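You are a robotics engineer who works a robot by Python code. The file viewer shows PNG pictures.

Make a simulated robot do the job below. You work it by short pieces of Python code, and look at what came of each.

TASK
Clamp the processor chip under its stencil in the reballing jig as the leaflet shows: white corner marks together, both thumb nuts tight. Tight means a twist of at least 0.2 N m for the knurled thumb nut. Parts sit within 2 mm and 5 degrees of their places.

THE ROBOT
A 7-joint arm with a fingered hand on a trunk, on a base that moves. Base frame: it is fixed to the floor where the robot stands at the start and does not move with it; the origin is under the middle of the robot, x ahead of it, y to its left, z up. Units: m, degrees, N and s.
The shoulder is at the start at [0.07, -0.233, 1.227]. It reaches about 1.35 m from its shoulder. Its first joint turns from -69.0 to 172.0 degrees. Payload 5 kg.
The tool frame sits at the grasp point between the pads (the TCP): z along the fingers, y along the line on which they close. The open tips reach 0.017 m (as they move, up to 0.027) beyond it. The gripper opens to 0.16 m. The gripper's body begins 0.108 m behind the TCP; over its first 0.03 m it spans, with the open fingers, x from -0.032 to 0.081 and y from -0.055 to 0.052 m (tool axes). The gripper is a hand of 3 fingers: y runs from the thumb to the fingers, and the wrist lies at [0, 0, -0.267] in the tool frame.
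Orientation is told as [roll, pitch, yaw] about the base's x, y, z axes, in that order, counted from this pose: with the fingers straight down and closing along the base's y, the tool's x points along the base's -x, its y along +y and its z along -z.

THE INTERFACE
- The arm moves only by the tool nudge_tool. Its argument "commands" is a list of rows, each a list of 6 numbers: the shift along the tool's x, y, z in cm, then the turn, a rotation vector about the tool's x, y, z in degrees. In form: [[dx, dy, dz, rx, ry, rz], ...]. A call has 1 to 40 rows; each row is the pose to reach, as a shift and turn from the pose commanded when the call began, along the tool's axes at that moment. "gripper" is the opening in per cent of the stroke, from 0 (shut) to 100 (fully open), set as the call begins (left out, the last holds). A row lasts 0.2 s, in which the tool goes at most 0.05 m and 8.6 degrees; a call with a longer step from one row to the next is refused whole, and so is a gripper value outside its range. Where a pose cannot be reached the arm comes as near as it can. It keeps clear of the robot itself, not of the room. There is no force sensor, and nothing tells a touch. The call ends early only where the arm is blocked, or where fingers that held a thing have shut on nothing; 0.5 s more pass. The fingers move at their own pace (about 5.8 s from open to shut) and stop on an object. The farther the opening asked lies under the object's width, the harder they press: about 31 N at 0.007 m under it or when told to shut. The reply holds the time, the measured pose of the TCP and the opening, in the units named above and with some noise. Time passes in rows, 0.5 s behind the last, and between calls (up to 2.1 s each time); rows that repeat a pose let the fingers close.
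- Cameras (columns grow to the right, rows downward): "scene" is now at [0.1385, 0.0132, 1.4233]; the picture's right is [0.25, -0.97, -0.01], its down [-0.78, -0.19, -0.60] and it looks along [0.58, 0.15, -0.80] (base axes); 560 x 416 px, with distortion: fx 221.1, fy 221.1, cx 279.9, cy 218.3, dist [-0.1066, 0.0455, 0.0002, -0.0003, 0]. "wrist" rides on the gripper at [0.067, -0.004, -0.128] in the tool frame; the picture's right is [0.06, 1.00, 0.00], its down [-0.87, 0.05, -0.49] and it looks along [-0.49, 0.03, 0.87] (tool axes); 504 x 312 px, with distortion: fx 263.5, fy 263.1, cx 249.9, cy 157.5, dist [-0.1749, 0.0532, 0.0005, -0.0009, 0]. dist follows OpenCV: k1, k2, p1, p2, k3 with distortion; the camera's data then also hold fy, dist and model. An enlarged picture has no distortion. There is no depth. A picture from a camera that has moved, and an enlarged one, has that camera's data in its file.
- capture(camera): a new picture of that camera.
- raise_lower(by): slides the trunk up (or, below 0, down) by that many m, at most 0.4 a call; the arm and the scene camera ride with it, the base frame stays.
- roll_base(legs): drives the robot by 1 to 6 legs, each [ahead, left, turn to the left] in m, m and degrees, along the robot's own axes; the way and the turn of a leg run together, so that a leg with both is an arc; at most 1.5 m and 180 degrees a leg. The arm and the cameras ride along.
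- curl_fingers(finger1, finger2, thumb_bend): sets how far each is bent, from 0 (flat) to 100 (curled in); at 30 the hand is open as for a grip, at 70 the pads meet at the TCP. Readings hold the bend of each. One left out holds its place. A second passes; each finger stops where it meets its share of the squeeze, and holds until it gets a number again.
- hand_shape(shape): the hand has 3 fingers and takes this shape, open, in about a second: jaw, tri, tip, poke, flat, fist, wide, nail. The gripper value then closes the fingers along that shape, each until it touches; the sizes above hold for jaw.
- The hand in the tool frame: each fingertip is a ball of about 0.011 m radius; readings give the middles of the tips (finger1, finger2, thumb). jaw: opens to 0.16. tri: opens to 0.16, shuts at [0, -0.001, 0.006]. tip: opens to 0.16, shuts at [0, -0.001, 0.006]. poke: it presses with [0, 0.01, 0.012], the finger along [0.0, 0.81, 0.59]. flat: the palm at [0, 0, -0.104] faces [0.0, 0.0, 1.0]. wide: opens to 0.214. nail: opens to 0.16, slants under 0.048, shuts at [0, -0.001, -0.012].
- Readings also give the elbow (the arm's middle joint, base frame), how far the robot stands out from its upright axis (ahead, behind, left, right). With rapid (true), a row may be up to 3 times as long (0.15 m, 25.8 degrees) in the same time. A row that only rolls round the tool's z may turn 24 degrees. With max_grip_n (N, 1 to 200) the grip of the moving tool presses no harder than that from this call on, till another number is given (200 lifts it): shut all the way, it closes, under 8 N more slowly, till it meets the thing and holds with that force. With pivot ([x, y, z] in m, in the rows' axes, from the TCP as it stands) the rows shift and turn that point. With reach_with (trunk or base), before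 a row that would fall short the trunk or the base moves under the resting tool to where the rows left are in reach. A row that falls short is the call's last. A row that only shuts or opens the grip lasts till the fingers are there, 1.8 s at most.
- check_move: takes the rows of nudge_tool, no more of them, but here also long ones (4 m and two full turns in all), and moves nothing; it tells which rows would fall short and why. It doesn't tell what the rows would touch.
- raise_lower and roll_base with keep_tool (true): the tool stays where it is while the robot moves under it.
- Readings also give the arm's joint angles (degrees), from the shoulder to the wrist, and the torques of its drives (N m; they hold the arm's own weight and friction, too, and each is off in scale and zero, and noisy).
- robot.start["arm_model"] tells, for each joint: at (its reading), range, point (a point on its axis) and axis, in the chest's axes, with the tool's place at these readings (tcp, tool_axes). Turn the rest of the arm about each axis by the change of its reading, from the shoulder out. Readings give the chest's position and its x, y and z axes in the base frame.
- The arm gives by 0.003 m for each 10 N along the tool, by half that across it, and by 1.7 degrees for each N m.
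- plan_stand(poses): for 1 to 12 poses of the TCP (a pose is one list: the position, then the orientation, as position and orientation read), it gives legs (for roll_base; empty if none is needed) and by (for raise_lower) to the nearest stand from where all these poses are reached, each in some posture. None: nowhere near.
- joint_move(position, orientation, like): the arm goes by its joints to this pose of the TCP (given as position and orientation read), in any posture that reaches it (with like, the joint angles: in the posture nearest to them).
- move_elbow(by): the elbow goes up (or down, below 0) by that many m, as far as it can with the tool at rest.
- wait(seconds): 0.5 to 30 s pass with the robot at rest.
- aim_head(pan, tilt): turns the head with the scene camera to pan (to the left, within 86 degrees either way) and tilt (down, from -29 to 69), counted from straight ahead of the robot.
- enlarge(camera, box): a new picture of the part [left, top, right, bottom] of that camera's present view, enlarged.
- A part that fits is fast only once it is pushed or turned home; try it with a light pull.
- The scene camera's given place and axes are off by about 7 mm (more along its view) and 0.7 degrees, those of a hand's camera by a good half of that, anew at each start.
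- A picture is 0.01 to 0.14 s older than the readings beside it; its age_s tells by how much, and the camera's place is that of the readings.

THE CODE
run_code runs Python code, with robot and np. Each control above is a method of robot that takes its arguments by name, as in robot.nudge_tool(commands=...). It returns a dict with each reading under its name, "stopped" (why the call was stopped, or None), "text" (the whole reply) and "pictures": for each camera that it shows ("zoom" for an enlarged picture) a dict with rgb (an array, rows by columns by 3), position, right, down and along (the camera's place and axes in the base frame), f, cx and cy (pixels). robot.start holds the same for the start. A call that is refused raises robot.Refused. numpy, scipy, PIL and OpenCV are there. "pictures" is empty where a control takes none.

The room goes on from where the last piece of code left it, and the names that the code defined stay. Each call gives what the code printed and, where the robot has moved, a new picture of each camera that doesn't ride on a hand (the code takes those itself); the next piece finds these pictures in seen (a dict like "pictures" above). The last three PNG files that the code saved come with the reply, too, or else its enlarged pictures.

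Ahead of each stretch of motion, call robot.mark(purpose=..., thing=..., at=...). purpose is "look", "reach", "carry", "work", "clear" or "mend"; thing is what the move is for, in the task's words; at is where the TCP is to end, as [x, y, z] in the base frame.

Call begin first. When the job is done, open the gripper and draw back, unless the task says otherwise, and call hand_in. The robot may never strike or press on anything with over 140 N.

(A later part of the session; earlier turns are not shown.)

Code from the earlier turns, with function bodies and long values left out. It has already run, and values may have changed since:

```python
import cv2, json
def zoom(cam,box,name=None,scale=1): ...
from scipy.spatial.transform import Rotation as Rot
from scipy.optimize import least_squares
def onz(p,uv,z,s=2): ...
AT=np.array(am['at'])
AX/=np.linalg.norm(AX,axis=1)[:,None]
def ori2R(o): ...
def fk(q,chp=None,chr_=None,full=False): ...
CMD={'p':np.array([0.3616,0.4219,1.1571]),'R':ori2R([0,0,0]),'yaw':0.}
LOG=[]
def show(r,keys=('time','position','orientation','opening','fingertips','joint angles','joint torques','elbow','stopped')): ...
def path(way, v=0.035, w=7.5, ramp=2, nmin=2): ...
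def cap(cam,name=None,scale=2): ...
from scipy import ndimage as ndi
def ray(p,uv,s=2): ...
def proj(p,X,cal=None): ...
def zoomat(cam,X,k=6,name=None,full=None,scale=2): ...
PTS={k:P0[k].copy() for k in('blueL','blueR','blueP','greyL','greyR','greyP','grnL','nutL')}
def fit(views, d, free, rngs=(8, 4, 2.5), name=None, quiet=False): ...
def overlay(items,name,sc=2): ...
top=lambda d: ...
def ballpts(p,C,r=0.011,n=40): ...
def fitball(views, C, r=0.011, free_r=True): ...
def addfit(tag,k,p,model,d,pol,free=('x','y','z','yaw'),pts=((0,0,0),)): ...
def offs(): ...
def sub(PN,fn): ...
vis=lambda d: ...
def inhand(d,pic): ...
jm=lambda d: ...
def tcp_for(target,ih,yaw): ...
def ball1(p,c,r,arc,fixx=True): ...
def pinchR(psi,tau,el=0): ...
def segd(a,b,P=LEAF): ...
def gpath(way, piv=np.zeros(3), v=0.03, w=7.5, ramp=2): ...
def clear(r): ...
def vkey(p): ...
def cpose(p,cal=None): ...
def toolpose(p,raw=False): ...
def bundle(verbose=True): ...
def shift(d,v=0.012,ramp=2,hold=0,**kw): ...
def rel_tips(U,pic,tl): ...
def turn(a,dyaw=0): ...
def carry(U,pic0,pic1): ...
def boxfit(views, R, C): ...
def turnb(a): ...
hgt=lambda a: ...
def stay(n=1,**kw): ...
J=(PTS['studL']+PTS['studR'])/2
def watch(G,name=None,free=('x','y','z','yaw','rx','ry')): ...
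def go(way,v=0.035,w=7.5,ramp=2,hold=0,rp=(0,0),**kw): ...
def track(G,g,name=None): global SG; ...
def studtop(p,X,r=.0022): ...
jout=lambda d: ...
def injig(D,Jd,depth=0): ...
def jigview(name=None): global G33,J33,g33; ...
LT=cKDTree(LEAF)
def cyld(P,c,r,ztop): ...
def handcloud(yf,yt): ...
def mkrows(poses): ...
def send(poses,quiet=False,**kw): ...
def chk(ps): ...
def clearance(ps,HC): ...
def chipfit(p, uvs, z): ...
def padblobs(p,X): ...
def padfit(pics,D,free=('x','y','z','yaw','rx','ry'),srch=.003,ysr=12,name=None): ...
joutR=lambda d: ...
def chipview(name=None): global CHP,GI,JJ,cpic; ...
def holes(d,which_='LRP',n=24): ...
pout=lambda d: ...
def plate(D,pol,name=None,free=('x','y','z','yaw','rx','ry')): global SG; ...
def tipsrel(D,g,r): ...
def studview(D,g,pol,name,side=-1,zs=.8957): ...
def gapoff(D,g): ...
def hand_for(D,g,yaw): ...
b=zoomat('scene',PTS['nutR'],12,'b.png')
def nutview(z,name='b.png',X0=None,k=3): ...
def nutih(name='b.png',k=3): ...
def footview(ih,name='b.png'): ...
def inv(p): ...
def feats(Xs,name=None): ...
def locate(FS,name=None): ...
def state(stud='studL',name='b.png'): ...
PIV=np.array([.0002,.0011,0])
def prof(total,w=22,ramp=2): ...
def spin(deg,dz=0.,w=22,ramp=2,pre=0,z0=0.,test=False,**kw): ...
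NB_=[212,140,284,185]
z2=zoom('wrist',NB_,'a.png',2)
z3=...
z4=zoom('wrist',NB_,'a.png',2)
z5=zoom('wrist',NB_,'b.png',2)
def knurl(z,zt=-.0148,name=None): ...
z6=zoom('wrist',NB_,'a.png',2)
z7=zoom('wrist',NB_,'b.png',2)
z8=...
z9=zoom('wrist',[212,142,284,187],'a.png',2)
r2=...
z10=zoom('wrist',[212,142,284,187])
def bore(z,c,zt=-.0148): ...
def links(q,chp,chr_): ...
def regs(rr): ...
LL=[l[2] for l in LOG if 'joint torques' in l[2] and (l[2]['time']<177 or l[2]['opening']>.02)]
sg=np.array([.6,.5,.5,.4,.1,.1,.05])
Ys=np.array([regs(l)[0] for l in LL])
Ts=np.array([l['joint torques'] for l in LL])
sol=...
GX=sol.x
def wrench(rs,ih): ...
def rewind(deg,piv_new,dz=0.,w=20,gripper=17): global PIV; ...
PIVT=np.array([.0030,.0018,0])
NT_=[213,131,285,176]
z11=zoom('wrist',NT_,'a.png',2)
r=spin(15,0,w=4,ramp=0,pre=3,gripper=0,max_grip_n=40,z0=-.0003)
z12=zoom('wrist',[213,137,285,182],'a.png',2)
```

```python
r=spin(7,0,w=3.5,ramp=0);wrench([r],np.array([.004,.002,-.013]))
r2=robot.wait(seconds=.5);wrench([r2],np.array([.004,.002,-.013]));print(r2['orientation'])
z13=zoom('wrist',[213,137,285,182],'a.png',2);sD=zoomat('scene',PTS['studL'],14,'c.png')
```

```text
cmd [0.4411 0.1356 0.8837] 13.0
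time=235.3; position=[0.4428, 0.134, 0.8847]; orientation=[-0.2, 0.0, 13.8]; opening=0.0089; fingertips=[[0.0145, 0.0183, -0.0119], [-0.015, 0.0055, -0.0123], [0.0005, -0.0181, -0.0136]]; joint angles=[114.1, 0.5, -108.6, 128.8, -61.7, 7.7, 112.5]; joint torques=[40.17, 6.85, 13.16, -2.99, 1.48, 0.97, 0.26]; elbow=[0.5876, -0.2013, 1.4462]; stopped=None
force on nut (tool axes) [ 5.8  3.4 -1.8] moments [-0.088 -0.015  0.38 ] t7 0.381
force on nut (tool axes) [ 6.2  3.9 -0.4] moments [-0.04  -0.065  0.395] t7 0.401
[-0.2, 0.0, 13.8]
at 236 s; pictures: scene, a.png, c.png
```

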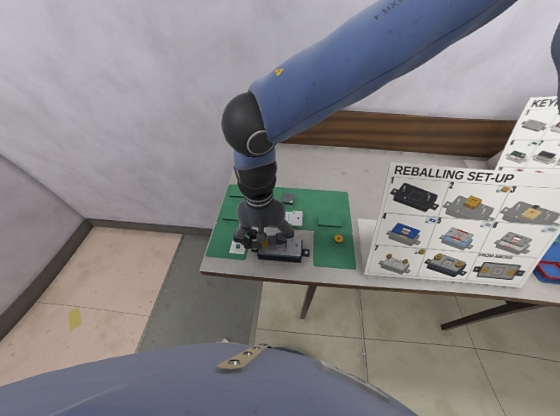

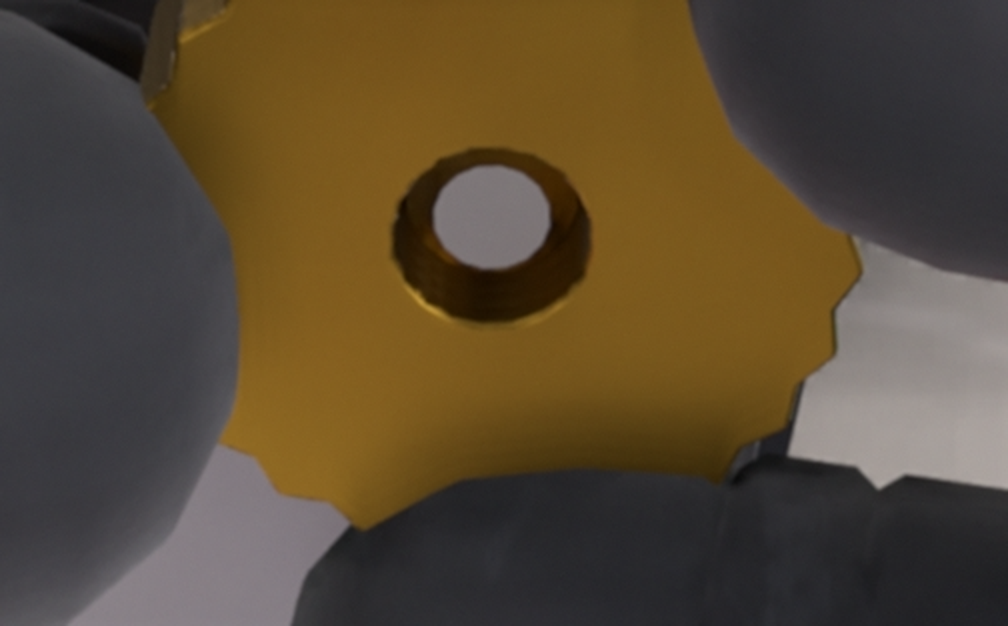

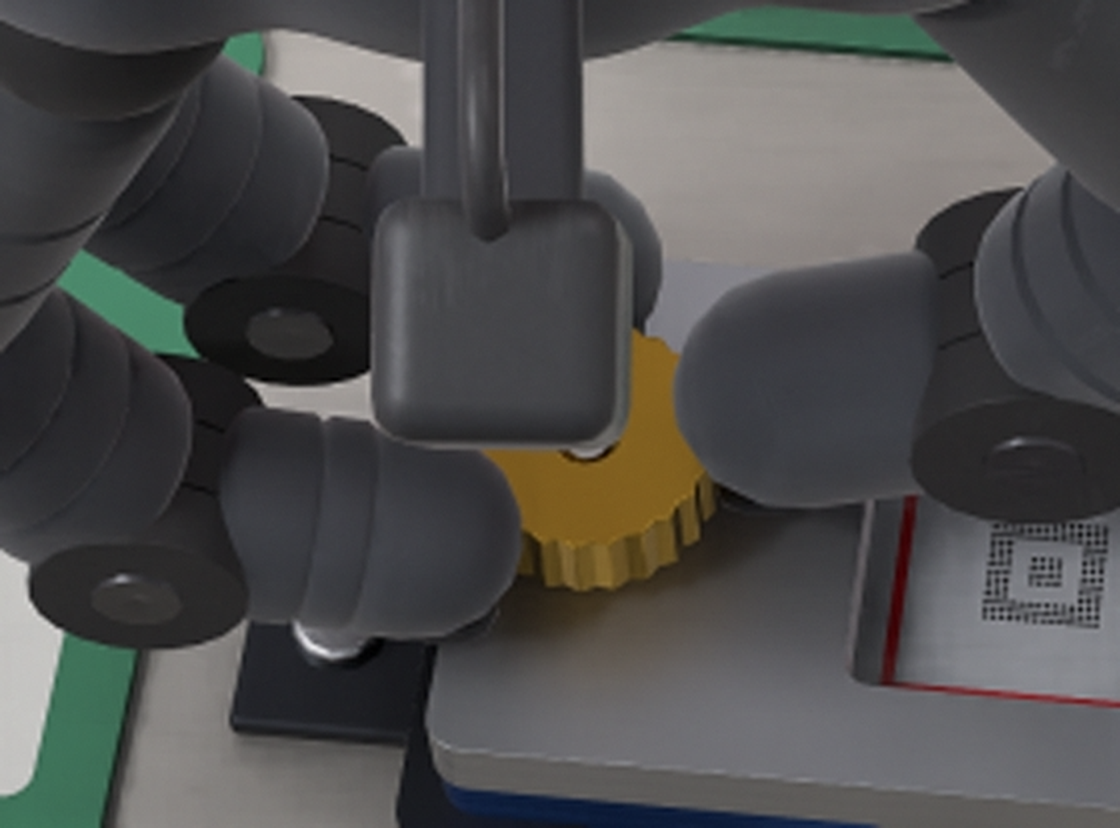

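```python
sR=zoomat('scene',PTS['nutR'],12,'a.png')
A1=onz(b,(652,151),.8595);A2=onz(b,(78,108),.8595);N_=onz(b,(570,441),.8644);print(A1,A2,N_)
A1+=np.r_[(PTS['nutR']-N_)[:2],0];A2+=np.r_[(PTS['nutR']-N_)[:2],0]
ey=(A2-A1)/np.linalg.norm(A2-A1);ex=np.array([ey[1],-ey[0],0]);Lr=np.linalg.norm(A2-A1);print('edge dist',(A1-PTS['nutR'])@ex,(A1-PTS['nutR'])@ey,np.degrees(np.arctan2(ex[1],ex[0])))
def riserd(P):
    q=np.stack([(P-A1)@ex,(P-A1)@ey,P[:,2]-.8595],1);d=np.stack([np.maximum(-q[:,0],q[:,0]-.045),np.maximum(-q[:,1],q[:,1]-Lr),q[:,2]],1)
    return (np.linalg.norm(np.maximum(d,0),axis=1)+np.minimum(d.max(1),0)).min()
for yf,yt in((.027,.0295),(.0235,.025),(.0155,.021)):
    HC=handcloud(yf,yt)
    for y in (220,235,250,265,280):
        t=tcp_for([*PTS['nutR'][:2],.8493],np.array([0,.002,0]),y);P=t+HC@ori2R([0,0,y]).T
        print(yf,y,'leaf %.0f riser %.1f'%(LT.query(P)[0].min()*1e3,riserd(P)*1e3))
```

```text
[ 0.5672 -0.0745  0.8595] [ 0.5562 -0.0014  0.8595] [ 0.5171 -0.0674  0.8644]
edge dist 0.04849157706770362 -0.014422133605767436 8.517441406342657
0.027 220 leaf 7 riser 10.0
0.027 235 leaf 20 riser 1.9
0.027 250 leaf 28 riser 0.5
0.027 265 leaf 29 riser 0.5
0.027 280 leaf 28 riser 1.2
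0.0235 220 leaf 7 riser 8.7
0.0235 235 leaf 20 riser 1.4
0.0235 250 leaf 28 riser 0.8
0.0235 265 leaf 29 riser 0.8
0.0235 280 leaf 28 riser 1.8
0.0155 220 leaf 7 riser 7.8
0.0155 235 leaf 20 riser 1.8
0.0155 250 leaf 28 riser 1.3
0.0155 265 leaf 29 riser 2.2
0.0155 280 leaf 28 riser 3.9
at 236 s; pictures: a.png
```

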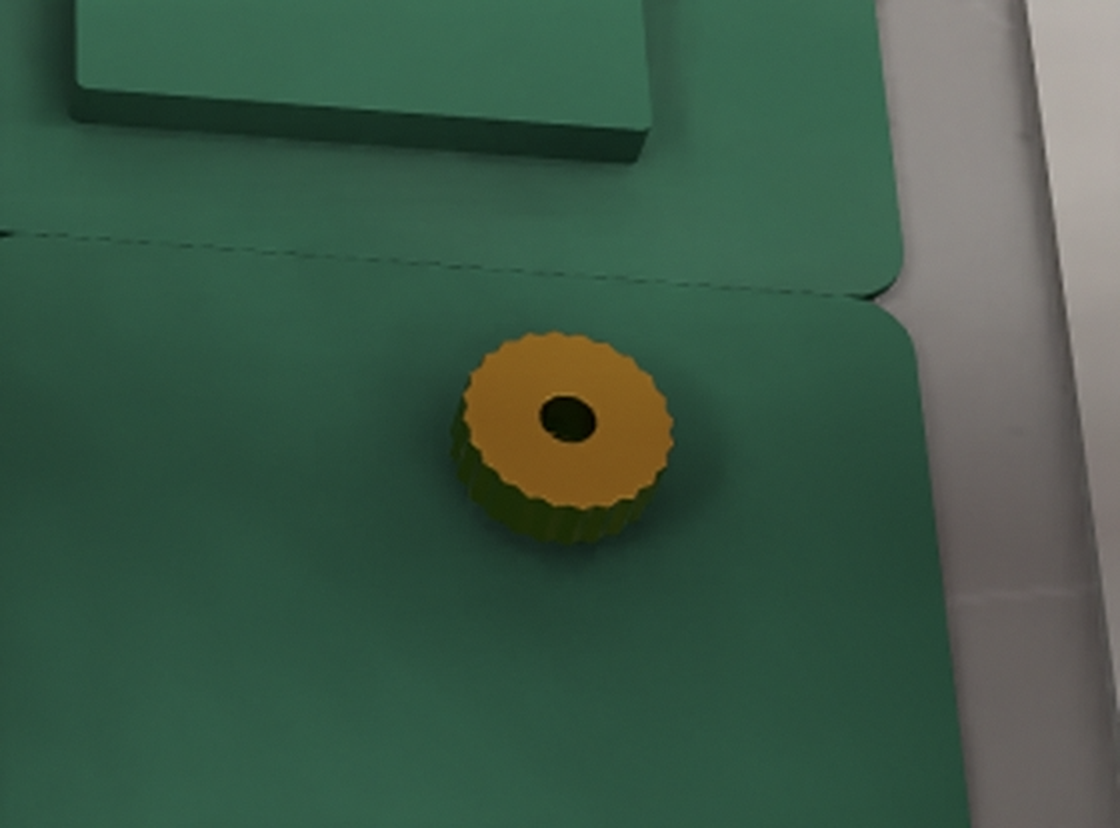

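```python
YR=277.
t=tcp_for([*PTS['nutR'][:2],.8695],np.array([0,.002,0]),YR);p=CMD['p'].copy();y0=CMD['yaw']
ps=[(p,[0,0,y0])]*2+path([(p[0],p[1],.905,y0+2),(.452,.105,.921,90),(.48,.02,.921,235),(t[0]-.005,t[1]+.014,.897,YR),(*t,YR)],v=.02,w=17,ramp=2)
print(len(ps));chk(ps);HC=handcloud(.025,.027)
for p_,o in ps:
    P=p_+HC@ori2R(o).T;print(p_,round(o[2]),'leaf %.0f nutL %.0f studR %.0f'%(LT.query(P)[0].min()*1e3,cyld(P,PTS['studL'],.0135,.8975)*1e3,cyld(P,PTS['studR'],.003,.8956)*1e3))
print([ (l[0].round(3),round(l[1][2]),l[2]['elbow']) for l in LOG if l[0][1]<-.02][-12:])
```

```text
24
every row is in reach
fingertips at the last pose, as now bent (base frame): [[0.531, -0.051, 0.883], [0.523, -0.083, 0.884], [0.497, -0.071, 0.885]]
[0.4411 0.1356 0.8837] 13 leaf 199 nutL 3 studR 27
[0.4411 0.1356 0.8837] 13 leaf 199 nutL 3 studR 27
[0.4411 0.1356 0.8903] 13 leaf 199 nutL 4 studR 30
[0.4411 0.1356 0.9035] 15 leaf 199 nutL 12 studR 36
[0.4429 0.1305 0.9136] 30 leaf 195 nutL 19 studR 42
[0.4454 0.1238 0.9173] 47 leaf 197 nutL 22 studR 50
[0.4479 0.1167 0.9196] 64 leaf 194 nutL 24 studR 58
[0.4505 0.1093 0.9208] 81 leaf 174 nutL 25 studR 57
[0.4532 0.1015 0.921 ] 98 leaf 163 nutL 27 studR 44
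[0.4558 0.0937 0.921 ] 114 leaf 156 nutL 35 studR 34
[0.4583 0.0859 0.921 ] 131 leaf 153 nutL 45 studR 28
[0.4608 0.0779 0.921 ] 148 leaf 144 nutL 43 studR 29
[0.4635 0.0694 0.921 ] 165 leaf 126 nutL 39 studR 28
[0.4664 0.0602 0.921 ] 182 leaf 118 nutL 38 studR 28
[0.4698 0.0498 0.921 ] 198 leaf 107 nutL 42 studR 35
[0.4738 0.0378 0.921 ] 215 leaf 94 nutL 50 studR 30
[0.4789 0.023  0.921 ] 232 leaf 90 nutL 67 studR 28
[0.4859 0.0048 0.9194] 247 leaf 86 nutL 92 studR 36
[ 0.4933 -0.0131  0.9152] 260 leaf 75 nutL 117 studR 47
[ 0.5005 -0.0305  0.9094] 269 leaf 65 nutL 142 studR 66
[ 0.5074 -0.0473  0.9014] 276 leaf 53 nutL 150 studR 86
[ 0.5123 -0.0603  0.8877] 277 leaf 39 nutL 150 studR 98
[ 0.5141 -0.0654  0.8757] 277 leaf 32 nutL 146 studR 101
[ 0.5148 -0.0675  0.8695] 277 leaf 30 nutL 144 studR 96
[(array([ 0.673, -0.044,  0.854]), 102, [0.5639, -0.3923, 1.4433]), (array([ 0.458, -0.055,  0.866]), 20, [0.5408, -0.3466, 1.5097]), (array([ 0.459, -0.069,  0.854]), 20, [0.5544, -0.3713, 1.4806]), (array([ 0.46 , -0.069,  0.848]), 20, [0.5526, -0.3769, 1.4766]), (array([ 0.46 , -0.069,  0.848]), 20, [0.5521, -0.3801, 1.4754]), (array([ 0.46 , -0.066,  0.856]), 20, [0.5505, -0.3813, 1.4767]), (array([ 0.575, -0.021,  0.886]), 102, [0.5422, -0.3629, 1.5026]), (array([ 0.576, -0.02 ,  0.872]), 102, [0.5522, -0.3571, 1.4953]), (array([ 0.576, -0.02 ,  0.856]), 102, [0.5579, -0.3551, 1.4835]), (array([ 0.576, -0.02 ,  0.856]), 102, [0.558, -0.3516, 1.4794]), (array([ 0.576, -0.02 ,  0.858]), 102, [0.5562, -0.3546, 1.4776]), (array([ 0.576, -0.02 ,  0.864]), 102, [0.5556, -0.3551, 1.4844])]
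at 236 s; pictures: scene
```

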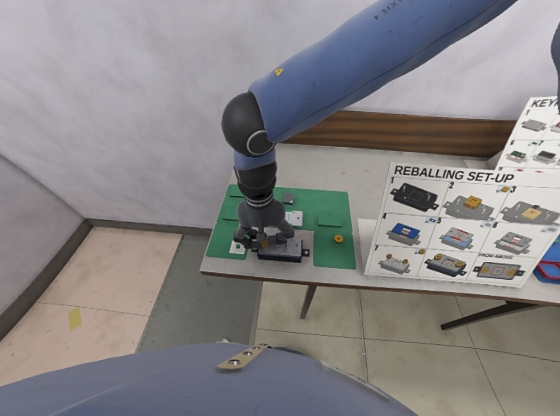

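```python
robot.mark(purpose='clear',thing='thumb nut (left)',at=[float(p[0]),float(p[1]),0.905])
r=send([(p,[0,0,y0])]*2+path([(p[0],p[1],.905,y0)],v=.011,ramp=1),gripper=18,max_grip_n=8)
sE=zoomat('scene',PTS['studL'],14)
robot.mark(purpose='reach',thing='thumb nut (right)',at=[float(t[0]),float(t[1]),0.8493])
way=[(.452,.105,.919,90),(.48,.02,.919,235),(t[0]-.005,t[1]+.014,.897,YR),(*t,YR)]
try: r=go(way,v=.02,w=17,ramp=2)
except robot.Refused as e:
    print(e);r=go(way,v=.02,w=8.4,ramp=2)
print(fk(np.array(r['joint angles']),full=True)[2][4:])
w=cap('wrist','a.png',2)
m1,X,ih=nutview(.8644,X0=PTS['nutR']);sF=zoomat('scene',[.48,.02,.88],4,'c.png')
```

```text
cmd [0.4411 0.1356 0.905 ] [ 0.  0. 13.]
time=238.1; position=[0.4419, 0.1339, 0.9066]; orientation=[-0.1, -0.1, 13.2]; opening=0.0307; fingertips=[[0.0156, 0.0247, -0.0125], [-0.0145, 0.0256, -0.0121], [-0.0002, -0.0276, -0.0132]]; joint angles=[115.6, 1.2, -106.8, 129.3, -62.3, 9.8, 113.4]; joint torques=[41.56, 8.5, 11.5, -5.97, -0.43, 0.08, -0.14]; elbow=[0.5817, -0.2106, 1.4601]; stopped=None
row 2 steps farther than a row can; nothing moved
cmd [ 0.5148 -0.0675  0.8695] [  0.   0. 277.]
time=245.6; position=[0.5152, -0.0681, 0.8706]; orientation=[0.3, 0.1, -83.0]; opening=0.0306; fingertips=[[0.0156, 0.0247, -0.0125], [-0.0145, 0.0256, -0.0121], [-0.0002, -0.0276, -0.0132]]; joint angles=[123.9, 18.7, -129.8, 135.6, -49.6, 4.5, -169.9]; joint torques=[42.09, 0.75, 9.36, -4.53, -0.4, -0.15, -0.22]; elbow=[0.5328, -0.385, 1.5099]; stopped=None
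[[ 0.4976 -0.0619  1.2352]
 [ 0.5058 -0.0603  1.1413]
 [ 0.5065 -0.0607  1.0863]]
nut [ 0.5185 -0.068   0.8644] in hand [1.1 2.6 4.2] tool [ 0.5161 -0.0695  0.8685]
at 246 s; pictures: scene, a.png, b.png, c.png
```

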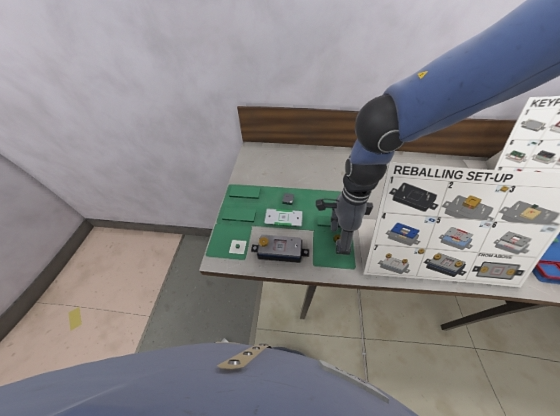

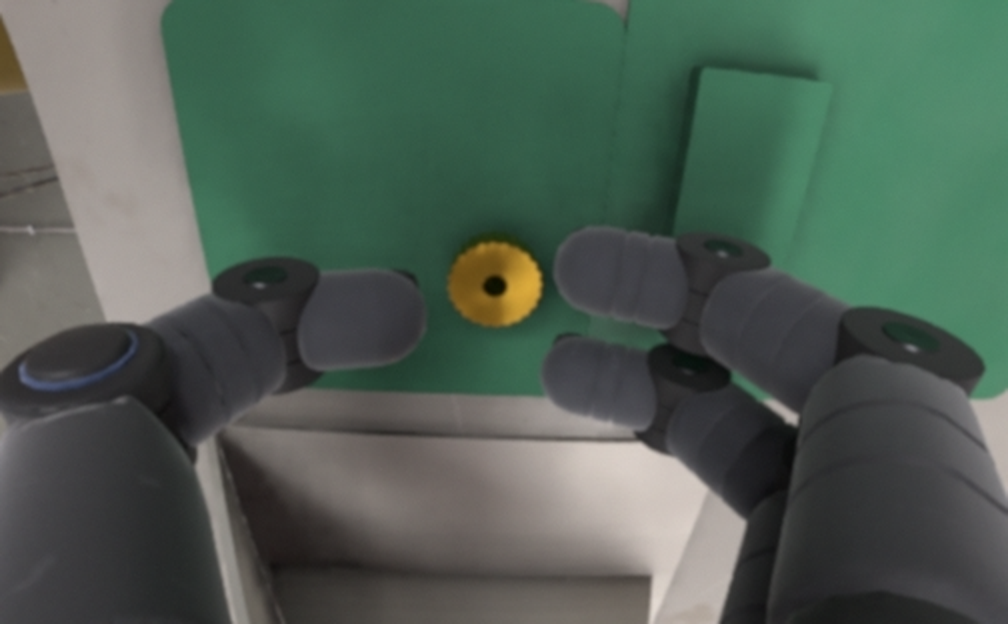

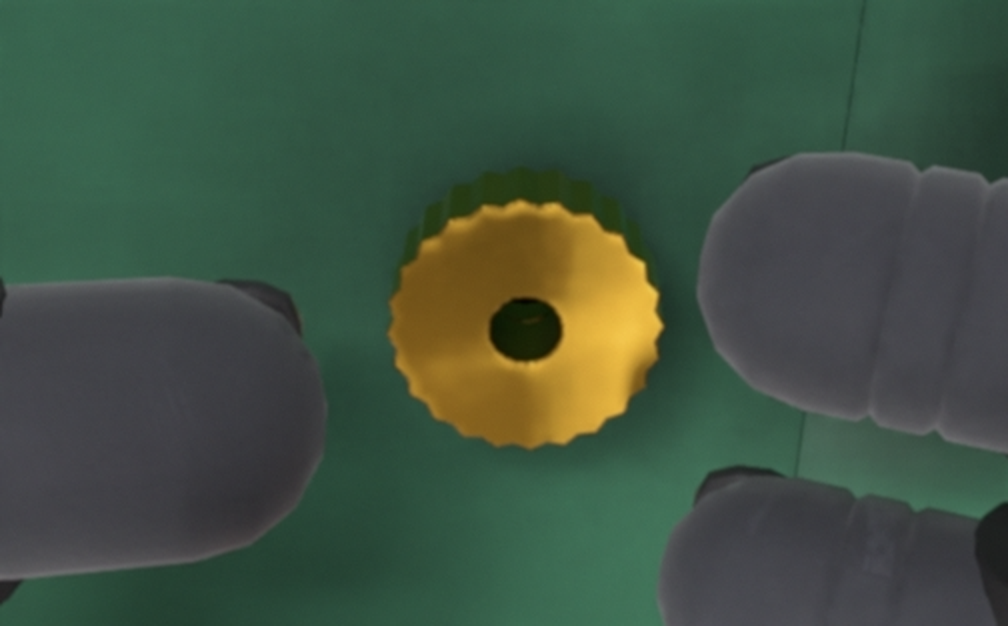

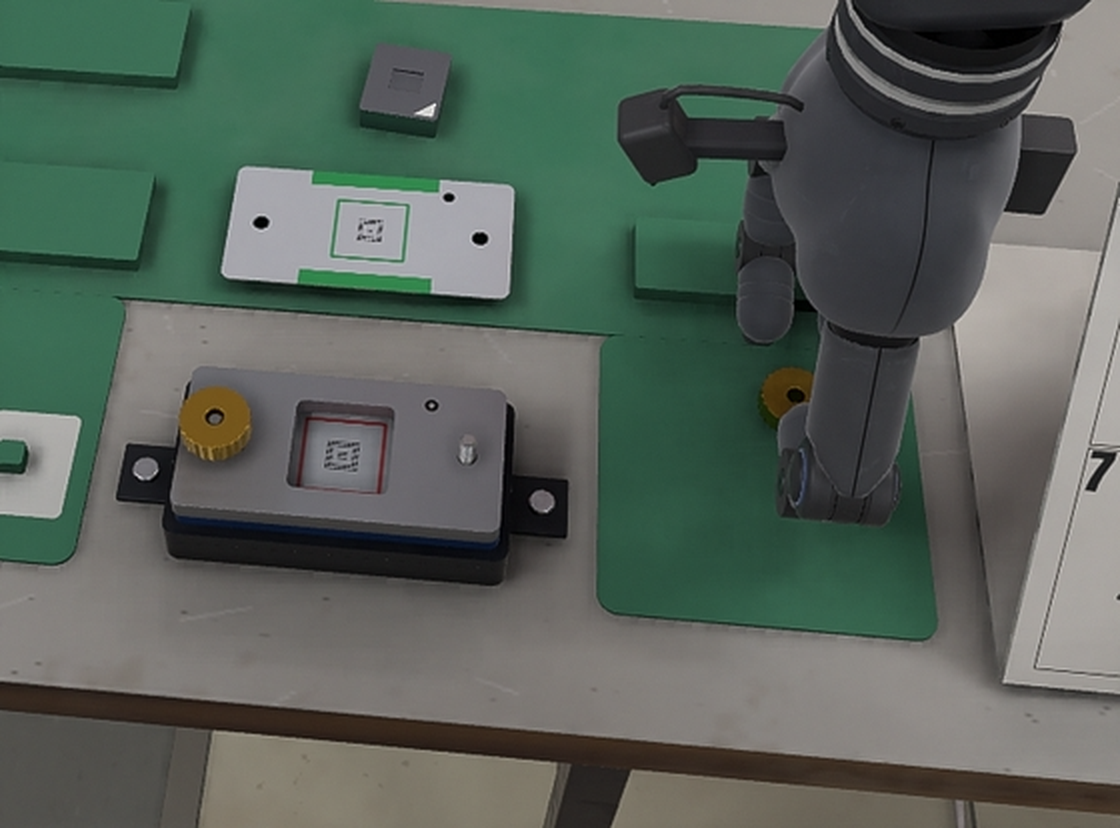

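```python
d=CMD['R']@[.0010,.0004,0];d[2]=.8492-CMD['p'][2]
r=shift(d,v=.007,ramp=1);wrench([r],np.array([0,0,0.]))
m2,X,ih=nutview(.8644,'a.png')
if ih is not None and abs(ih[0]-.2)<1.3e-3+.2 and abs(ih[0])<.0014 and abs(ih[1]-.002)<.0015:
    r=stay(5,gripper=0,max_grip_n=8)
    m3,ih0=nutih()
```

```text
cmd [ 0.5151 -0.0664  0.8492] [  0.   0. 277.]
time=246.7; position=[0.5161, -0.068, 0.8504]; orientation=[0.4, 0.0, -83.0]; opening=0.0307; fingertips=[[0.0156, 0.0247, -0.0125], [-0.0145, 0.0256, -0.0121], [-0.0002, -0.0276, -0.0132]]; joint angles=[121.9, 18.2, -130.5, 135.2, -49.5, 2.3, -170.1]; joint torques=[41.53, 0.88, 7.62, -4.44, -0.89, -0.29, -0.06]; elbow=[0.5434, -0.3811, 1.493]; stopped=None
force on nut (tool axes) [-1.2  1.   2. ] moments [-0.003 -0.002  0.059] t7 0.06
nut [ 0.5179 -0.0674  0.8644] in hand [  0.3   3.1 -14.1] tool [ 0.5149 -0.0681  0.8503]
cmd [ 0.5151 -0.0664  0.8492] [  0.   0. 277.]
time=248.6; position=[0.5164, -0.0677, 0.8504]; orientation=[0.4, 0.0, -83.0]; opening=0.0139; fingertips=[[0.0154, 0.017, -0.0129], [-0.0152, 0.0151, -0.0111], [-0.0003, -0.0206, -0.0126]]; joint angles=[121.9, 18.2, -130.5, 135.2, -49.5, 2.3, -170.1]; joint torques=[41.82, 0.65, 8.25, -3.51, -0.39, 0.13, -0.2]; elbow=[0.5438, -0.3822, 1.4908]; stopped=None
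nut in hand [  0.96   2.45 -15.3 ] px [254.8081 153.9465]
at 249 s; pictures: scene, a.png, b.png
```

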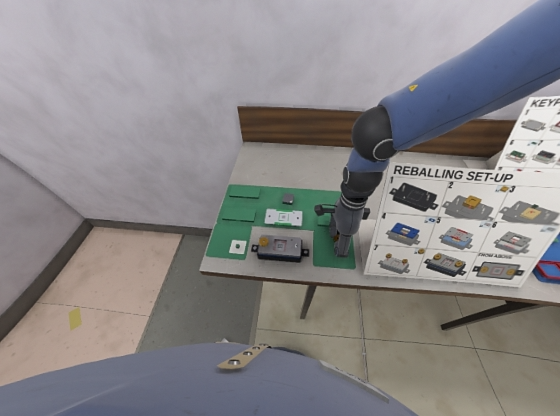

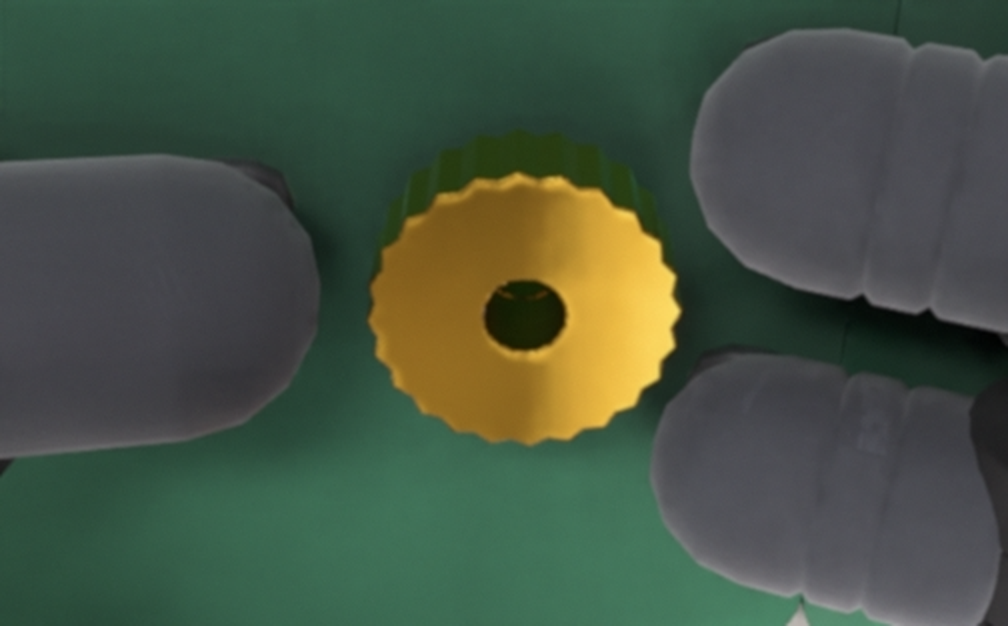

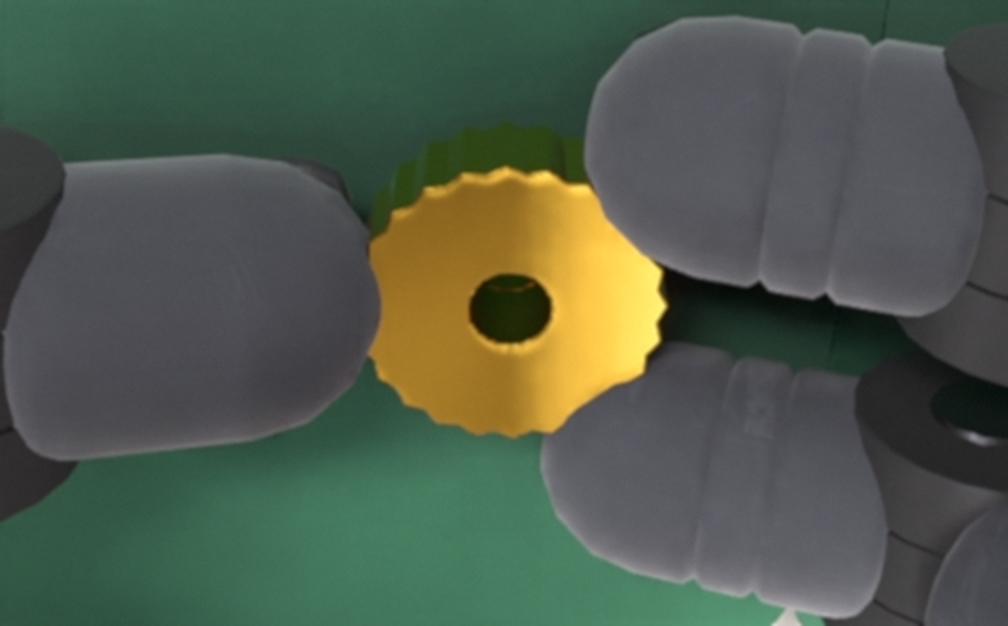

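```python
IH=np.array([.0007,.0022,-.0150]);m3,ih0=nutih();YS=285.
t=tcp_for([*PTS['studR'][:2],.8956+.0131+.009],IH,YS)+[0,.0012,0]
robot.mark(purpose='carry',thing='thumb nut (right)',at=[float(t[0]),float(t[1]),0.886])
r=shift([0,0,.016],v=.008,ramp=1)
m4,ih1=nutih()
if ih1 is not None and np.linalg.norm(ih1-ih0)<.0008:
    r=go([(.503,-.045,.892,279),(t[0]+.016,t[1]-.027,t[2]+.004,284),(*t,YS)],v=.025)
    m5,ih2=nutih('c.png');f2,F=footview(ih2)
w=cap('wrist','a.png',2)
```

```text
nut in hand [  0.79   2.46 -15.  ] px [254.8061 153.947 ]
cmd [ 0.5151 -0.0664  0.8652] [  0.   0. 277.]
time=249.9; position=[0.5161, -0.0679, 0.8651]; orientation=[0.4, 0.0, -83.0]; opening=0.0138; fingertips=[[0.0154, 0.017, -0.0129], [-0.0152, 0.0151, -0.0111], [-0.0003, -0.0206, -0.0126]]; joint angles=[123.2, 18.7, -129.6, 135.5, -50.0, 3.9, -169.8]; joint torques=[41.81, 1.03, 8.87, -4.46, -0.51, 0.03, -0.17]; elbow=[0.5381, -0.385, 1.5015]; stopped=None
nut in hand [  0.92   2.38 -15.  ] px [254.4051 153.2189]
cmd [0.4487 0.0467 0.9027] [  0.   0. 285.]
time=251.8; position=[0.4493, 0.0462, 0.9022]; orientation=[0.0, 0.1, -75.1]; opening=0.0138; fingertips=[[0.0154, 0.017, -0.0129], [-0.0147, 0.0155, -0.0114], [-0.0003, -0.0206, -0.0126]]; joint angles=[125.4, 6.5, -119.1, 136.5, -49.3, 8.2, -161.1]; joint torques=[39.15, 7.1, 8.61, -6.1, -0.37, 0.02, -0.16]; elbow=[0.5388, -0.2622, 1.5347]; stopped=None
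nut in hand [  0.92   2.25 -15.  ] px [253.5615 153.1792]
tool [[0.448  0.0443 0.9025]
 [0.448  0.0443 0.9025]
 [0.448  0.0443 0.9025]
 [0.448  0.0443 0.9025]]
nut bottom [0.4499 0.0457 0.9045]
F px2 [489.9995 253.976 ] per mm x,y [19.2036  5.8913] [  6.394  -17.6852]
at 252 s; pictures: scene, c.png, b.png, a.png
```

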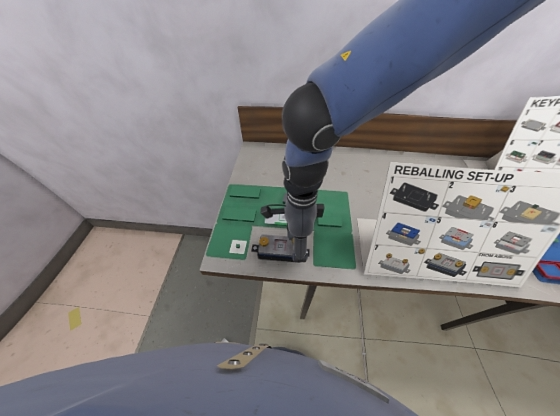

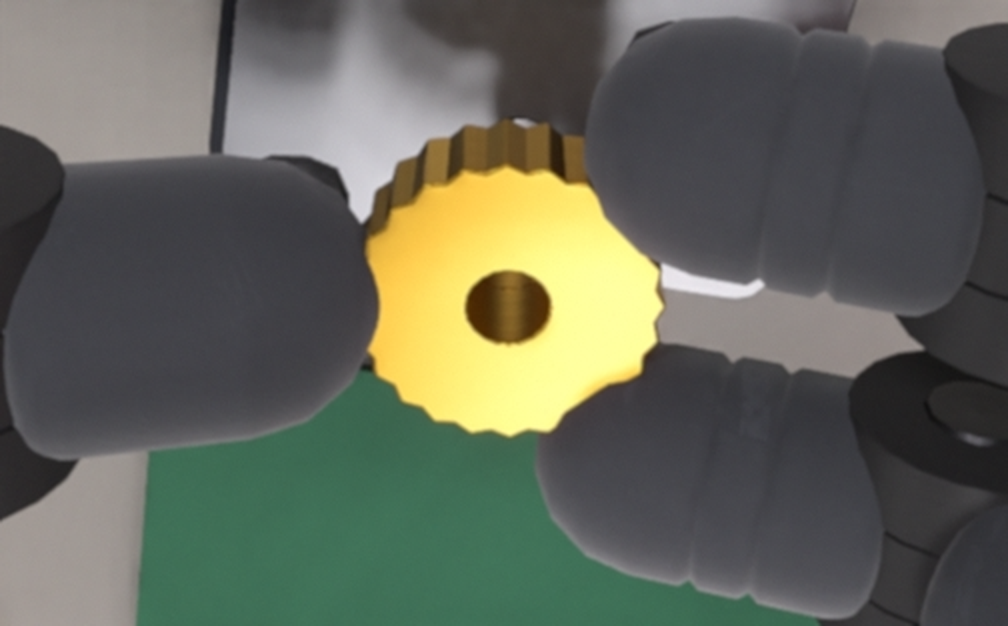

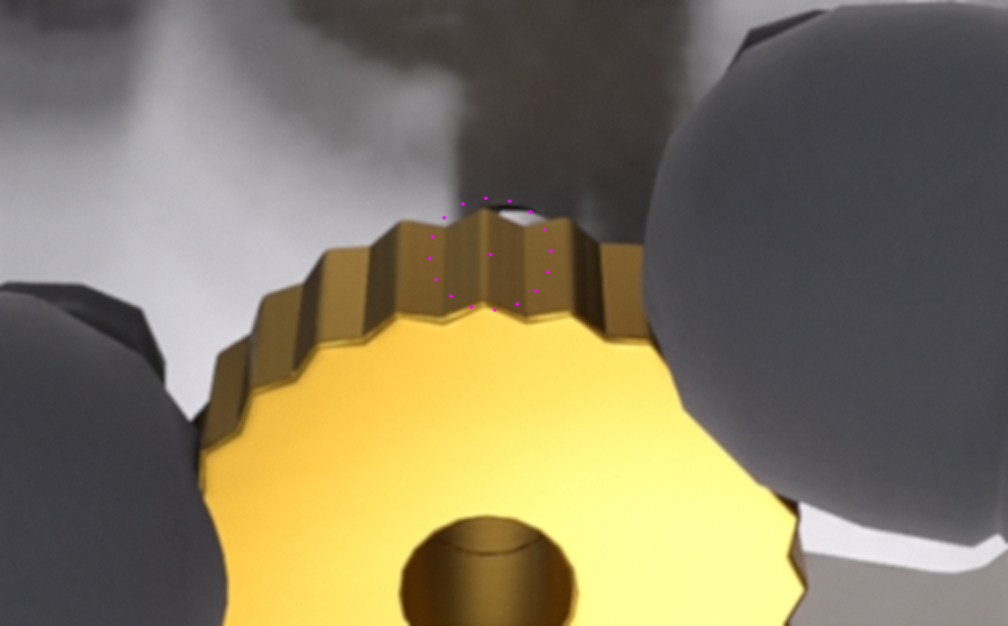

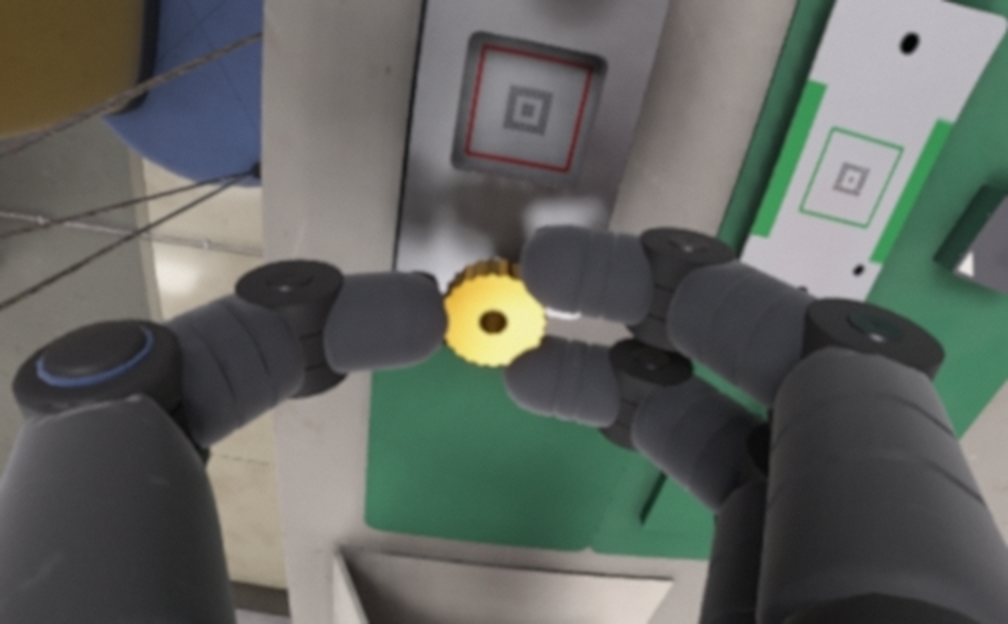

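```python
S=onz(f2,(502,266),.8843);print(S,S-F)
def redsq():
    z=zoomat('wrist',[*J[:2],.8763],3.5);im=z['rgb'].astype(float);M=((im[...,0]-im[...,1])/(im[...,0]+10)>.3).astype(np.uint8)
    lab,n=ndi.label(M);M=lab==np.bincount(lab[M>0]).argmax();yy,xx=np.nonzero(M);P=np.array([onz(z,(x,y),.8763,1) for x,y in zip(xx[::3],yy[::3])])
    c,s,a=cv2.minAreaRect((P[:,:2]*1e3).astype(np.float32));print('red square',np.round(c,2),np.round(s,2),round(a,2));return np.array([c[0]/1e3,c[1]/1e3,.8763]),z
C0,_=redsq();print('stud - square',S-C0,np.linalg.norm((S-C0)[:2]))
FG=[(PTS['grnL'],.0034,False),(PTS['grnP'],.0027,False)];fa=feats(FG);d0=np.r_[(S-PTS['studR'])[:2],0]
FG=[(onz(f[0],f[1],X[2],1)-d0,rad,b_) for f,(X,rad,b_) in zip(fa,FG) if f is not None];print(FG)
r=shift([*(S-F)[:2],-.0073],v=.003,ramp=1)
p9,R9=locate(FG);m6,ih3=nutih();NB=p9+R9@(ih3+[0,0,.013]);print('nut bottom - stud tip',((NB-PTS['studR'])*1e3).round(2))
C1,z=redsq();p9,R9=toolpose(z);NB=p9+R9@(ih3+[0,0,.013]);print('by square',((NB-(C1+S-C0)-[0,0,.0113])*1e3).round(2))
```

```text
[0.4507 0.0453 0.8843] [ 0.0008 -0.0004  0.    ]
red square [445.03  89.7 ] [30.34 30.36] 8.23
stud - square [ 0.0056 -0.0444  0.008 ] 0.044753551362442044
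[(array([0.552 , 0.1528, 0.8606]), 0.0034, False), (array([0.583 , 0.0805, 0.8606]), 0.0027, False)]
cmd [0.4495 0.0463 0.8954] [  0.   0. 285.]
time=252.8; position=[0.4496, 0.0459, 0.8965]; orientation=[0.0, 0.2, -75.1]; opening=0.0138; fingertips=[[0.0154, 0.017, -0.0129], [-0.0147, 0.0155, -0.0114], [-0.0003, -0.0206, -0.0126]]; joint angles=[124.8, 6.2, -119.5, 136.3, -49.3, 7.5, -161.2]; joint torques=[39.01, 7.72, 8.95, -5.69, -0.42, -0.14, -0.11]; elbow=[0.5417, -0.2617, 1.5339]; stopped=None
n 2 corr mm [0.3 0.5 1. ] res [0.02, 0.02] tool [0.4486 0.046  0.8963] [  0.05   0.1  -75.07]
nut in hand [  0.92   2.25 -15.  ] px [253.6013 153.2021]
nut bottom - stud tip [-0.12  0.76  2.66]
red square [444.82  90.72] [30.12 30.16] 8.25
by square [-0.24  0.68  1.69]
at 253 s; pictures: scene, b.png
```

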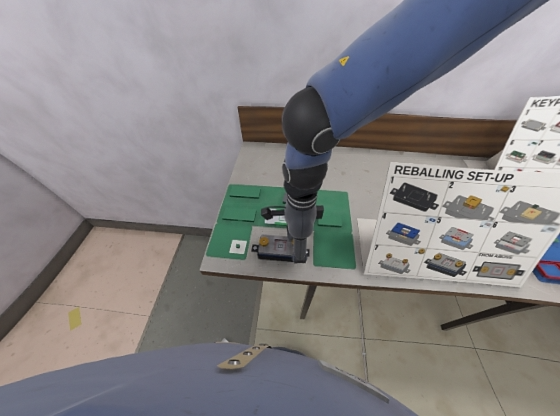

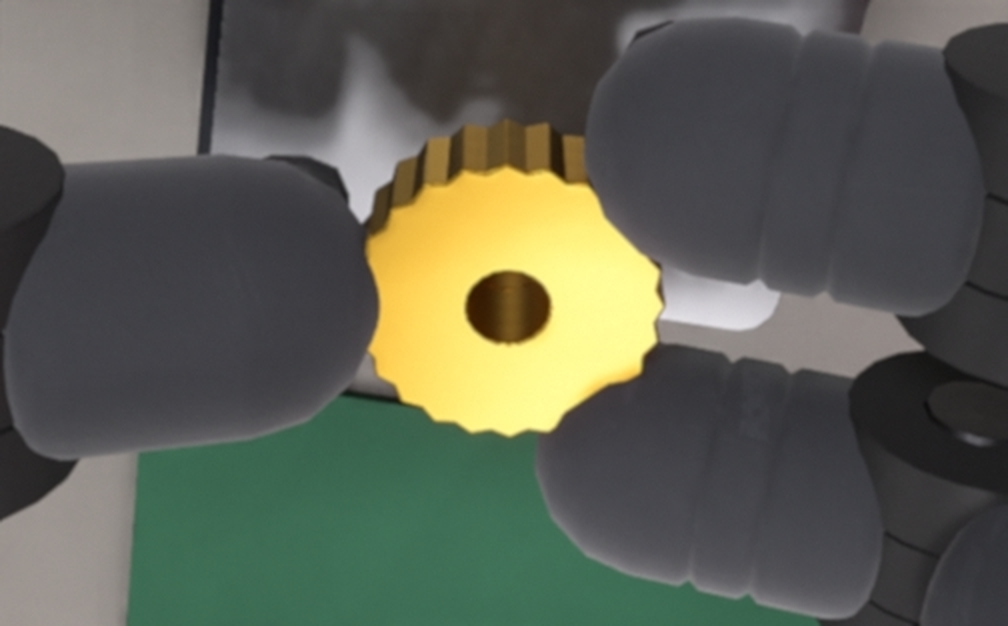

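```python
p=CMD['p']+[.0001,-.0010,0]
r=go([(p[0],p[1],p[2]-.001,YS),(p[0],p[1],p[2]-.005,YS)],v=.002,ramp=1);wv=wrench([r],IH)
p9,R9=locate(FG);m7,ih4=nutih('a.png')
if ih4 is not None and np.linalg.norm(ih4-ih3)<.0005 and wv[2]<3:
    NB=p9+R9@(ih4+[0,0,.013]);print('nut bottom - stud tip',((NB-PTS['studR'])*1e3).round(2))
    r=shift([0,0,-.0048],v=.002,ramp=0);wv=wrench([r],IH);p9,R9=locate(FG);m8,ih5=nutih('b.png')
z=zoom('wrist',NB_,'c.png',2)
```

```text
cmd [0.4496 0.0453 0.8904] [  0.   0. 285.]
time=253.8; position=[0.4502, 0.0445, 0.8919]; orientation=[0.0, 0.2, -75.1]; opening=0.0138; fingertips=[[0.0154, 0.017, -0.0129], [-0.0147, 0.0155, -0.0114], [-0.0003, -0.0206, -0.0126]]; joint angles=[124.2, 6.2, -119.9, 136.3, -49.3, 6.9, -161.4]; joint torques=[40.3, 7.7, 8.99, -4.66, -0.55, 0.06, -0.08]; elbow=[0.5451, -0.2635, 1.5279]; stopped=None
force on nut (tool axes) [-0.7 -0.8 -2.4] moments [-0.067  0.034  0.037] t7 0.04
n 2 corr mm [-0.7  0.7  1.7] res [0.05, 0.05] tool [0.4495 0.0446 0.8908] [  0.14   0.21 -75.1 ]
nut in hand [  0.94   2.27 -15.  ] px [253.7374 153.1064]
nut bottom - stud tip [ 0.79 -0.66 -2.84]
cmd [0.4496 0.0453 0.8856] [  0.   0. 285.]
time=254.8; position=[0.4506, 0.0459, 0.8855]; orientation=[0.0, 0.2, -75.1]; opening=0.014; fingertips=[[0.0154, 0.017, -0.0129], [-0.0147, 0.0155, -0.0114], [-0.0003, -0.0206, -0.0126]]; joint angles=[124.1, 5.8, -120.6, 136.2, -48.7, 6.3, -161.5]; joint torques=[38.99, 6.83, 6.02, -3.06, -1.69, 0.81, -0.13]; elbow=[0.545, -0.2563, 1.5271]; stopped=None
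force on nut (tool axes) [-4.5 -1.9  1.7] moments [ 0.016 -0.058 -0.021] t7 -0.01
n 2 corr mm [-0.7  1.5 -0.2] res [0.02, 0.01] tool [0.4494 0.0451 0.8862] [  0.16   0.09 -75.07]
no hole
at 255 s; pictures: scene, a.png, b.png, c.png
```

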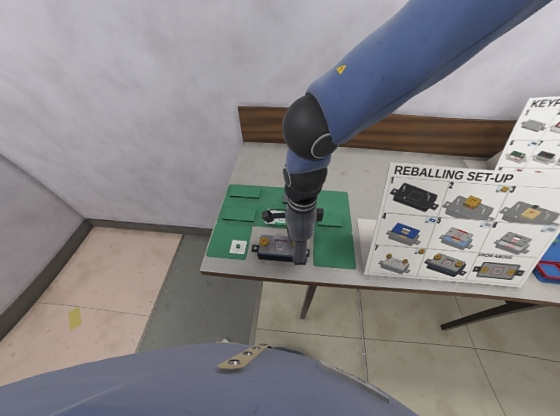

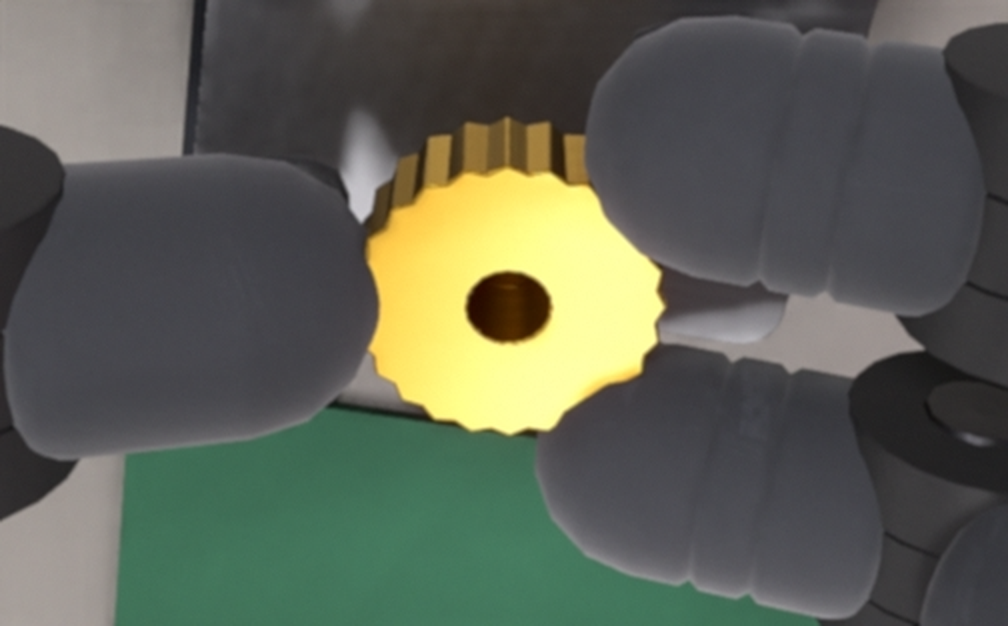

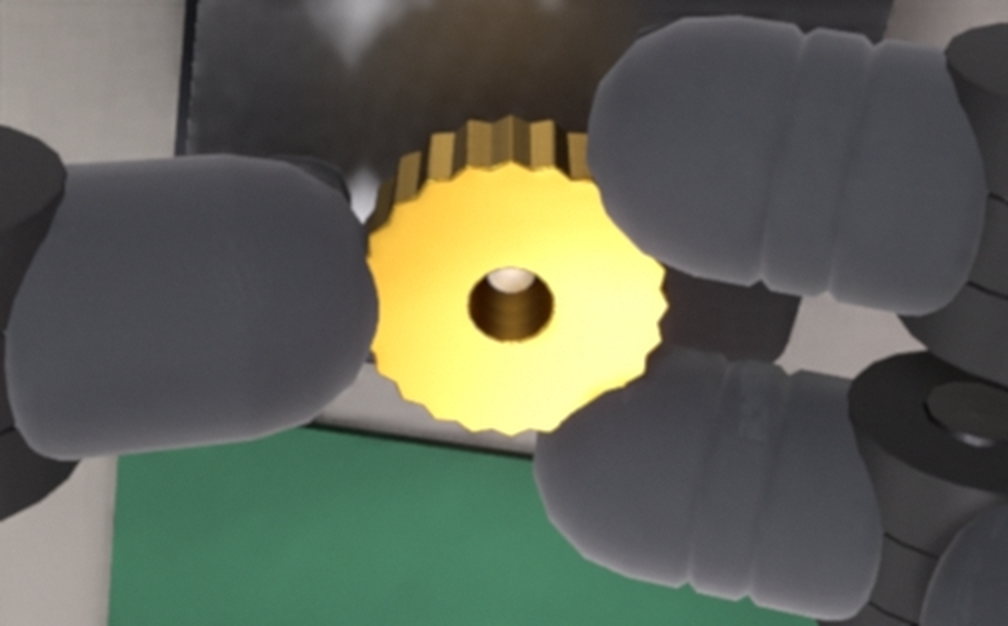

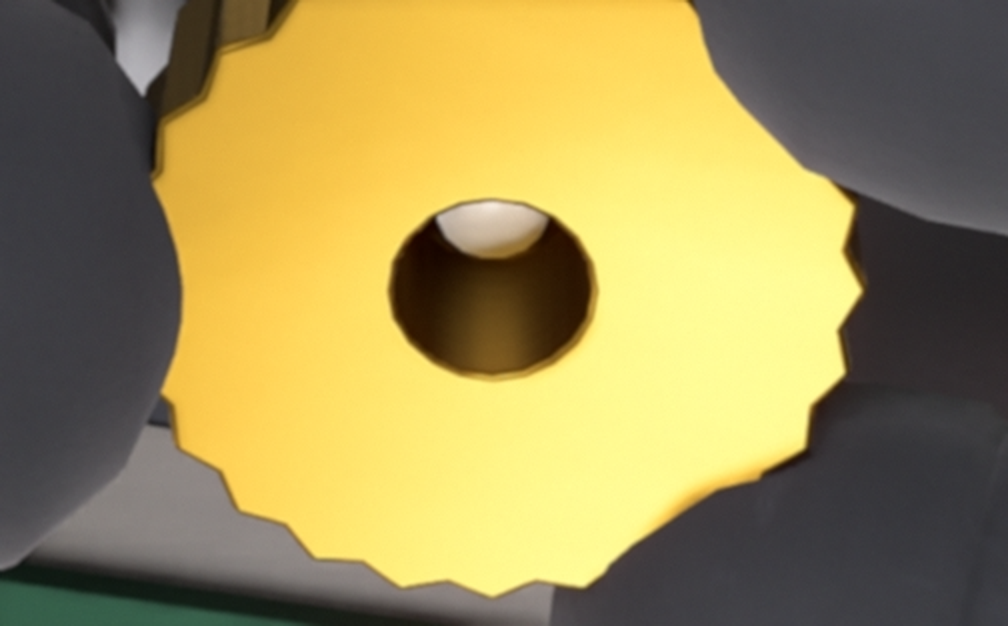

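```python
def spin(deg,dz=0.,w=22,ramp=2,pre=0,z0=0.,dxy=(0,0),k=3,newpiv=None,test=False,**kw):
    # deg>0: clockwise from above; dxy: shift of the pivot in the tool's axes at the start
    global PIV
    Rz=Rot.from_euler('z',deg,degrees=True).as_matrix();dxy=np.array([*dxy,0.])
    if newpiv is not None: dxy=dxy-Rz@(np.array(newpiv)-PIV);k=1
    f=np.r_[np.zeros(pre),prof(deg,w,ramp)];rows=[[float(dxy[0]*100*min(1,k*a)),float(dxy[1]*100*min(1,k*a)),float(-(z0+dz*a)*100),0,0,float(deg*a)] for a in f]
    if test: t_=robot.check_move(commands=rows)['text'];print(t_);return 'every row' in t_
    r=robot.nudge_tool(commands=rows,pivot=[float(x) for x in PIV],**kw)
    c=CMD['p']+CMD['R']@(PIV+dxy+[0,0,-dz-z0]);CMD['R']=CMD['R']@Rz;CMD['yaw']-=deg;CMD['p']=c-CMD['R']@PIV
    if newpiv is not None: PIV=np.array(newpiv)
    LOG.append((CMD['p'].copy(),[0,0,CMD['yaw']],{k:v for k,v in r.items() if k!='pictures'}))
    print('cmd',CMD['p'],round(CMD['yaw'],2));show(r,('time','position','orientation','opening','fingertips','joint angles','stopped'))
    if r['stopped']: print('STOPPED',r['text']);raise RuntimeError('stopped')
    r['w']=wrench([r],PIV+[0,0,-.013]);return r
PIV=np.array([.0009,.0017,0]);HC=handcloud(.025,.027)
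print(min(LT.query(CMD['p']+HC@ori2R([0,0,y]).T)[0].min() for y in range(-45,290,10)),min(cyld(CMD['p']+HC@ori2R([0,0,y]).T,PTS['studL'],.0135,.8975) for y in range(-45,290,10)))
robot.mark(purpose='work',thing='thumb nut (right)',at=[0.4506,0.0467,0.884])
if spin(327,-.0009,test=True):
    r=spin(327,-.0009,w=18,ramp=3,dxy=(.0007,.0004));clear(r)
    y1=zoom('wrist',NB_,'a.png',2);s=zoomat('scene',PTS['studR'],9,'c.png')
```

```text
0.10375554145022589 0.015080929158247419
every row is in reach
fingertips at the last pose, as now bent (base frame): [[0.45, 0.067, 0.898], [0.471, 0.045, 0.898], [0.436, 0.029, 0.899]]
cmd [0.4507 0.0455 0.8847] -42.0
time=259.6; position=[0.4505, 0.0441, 0.887]; orientation=[0.1, 0.0, -42.2]; opening=0.0139; fingertips=[[0.0154, 0.017, -0.0129], [-0.0147, 0.0155, -0.0114], [-0.0003, -0.0206, -0.0126]]; joint angles=[115.7, 9.8, -112.1, 135.9, -60.7, 5.5, 164.8]; stopped=None
force on nut (tool axes) [0.2 0.7 0.3] moments [ 0.09   0.136 -0.067] t7 -0.08
forearm axis to leaflet 0.176
at 260 s; pictures: scene, a.png, c.png
```

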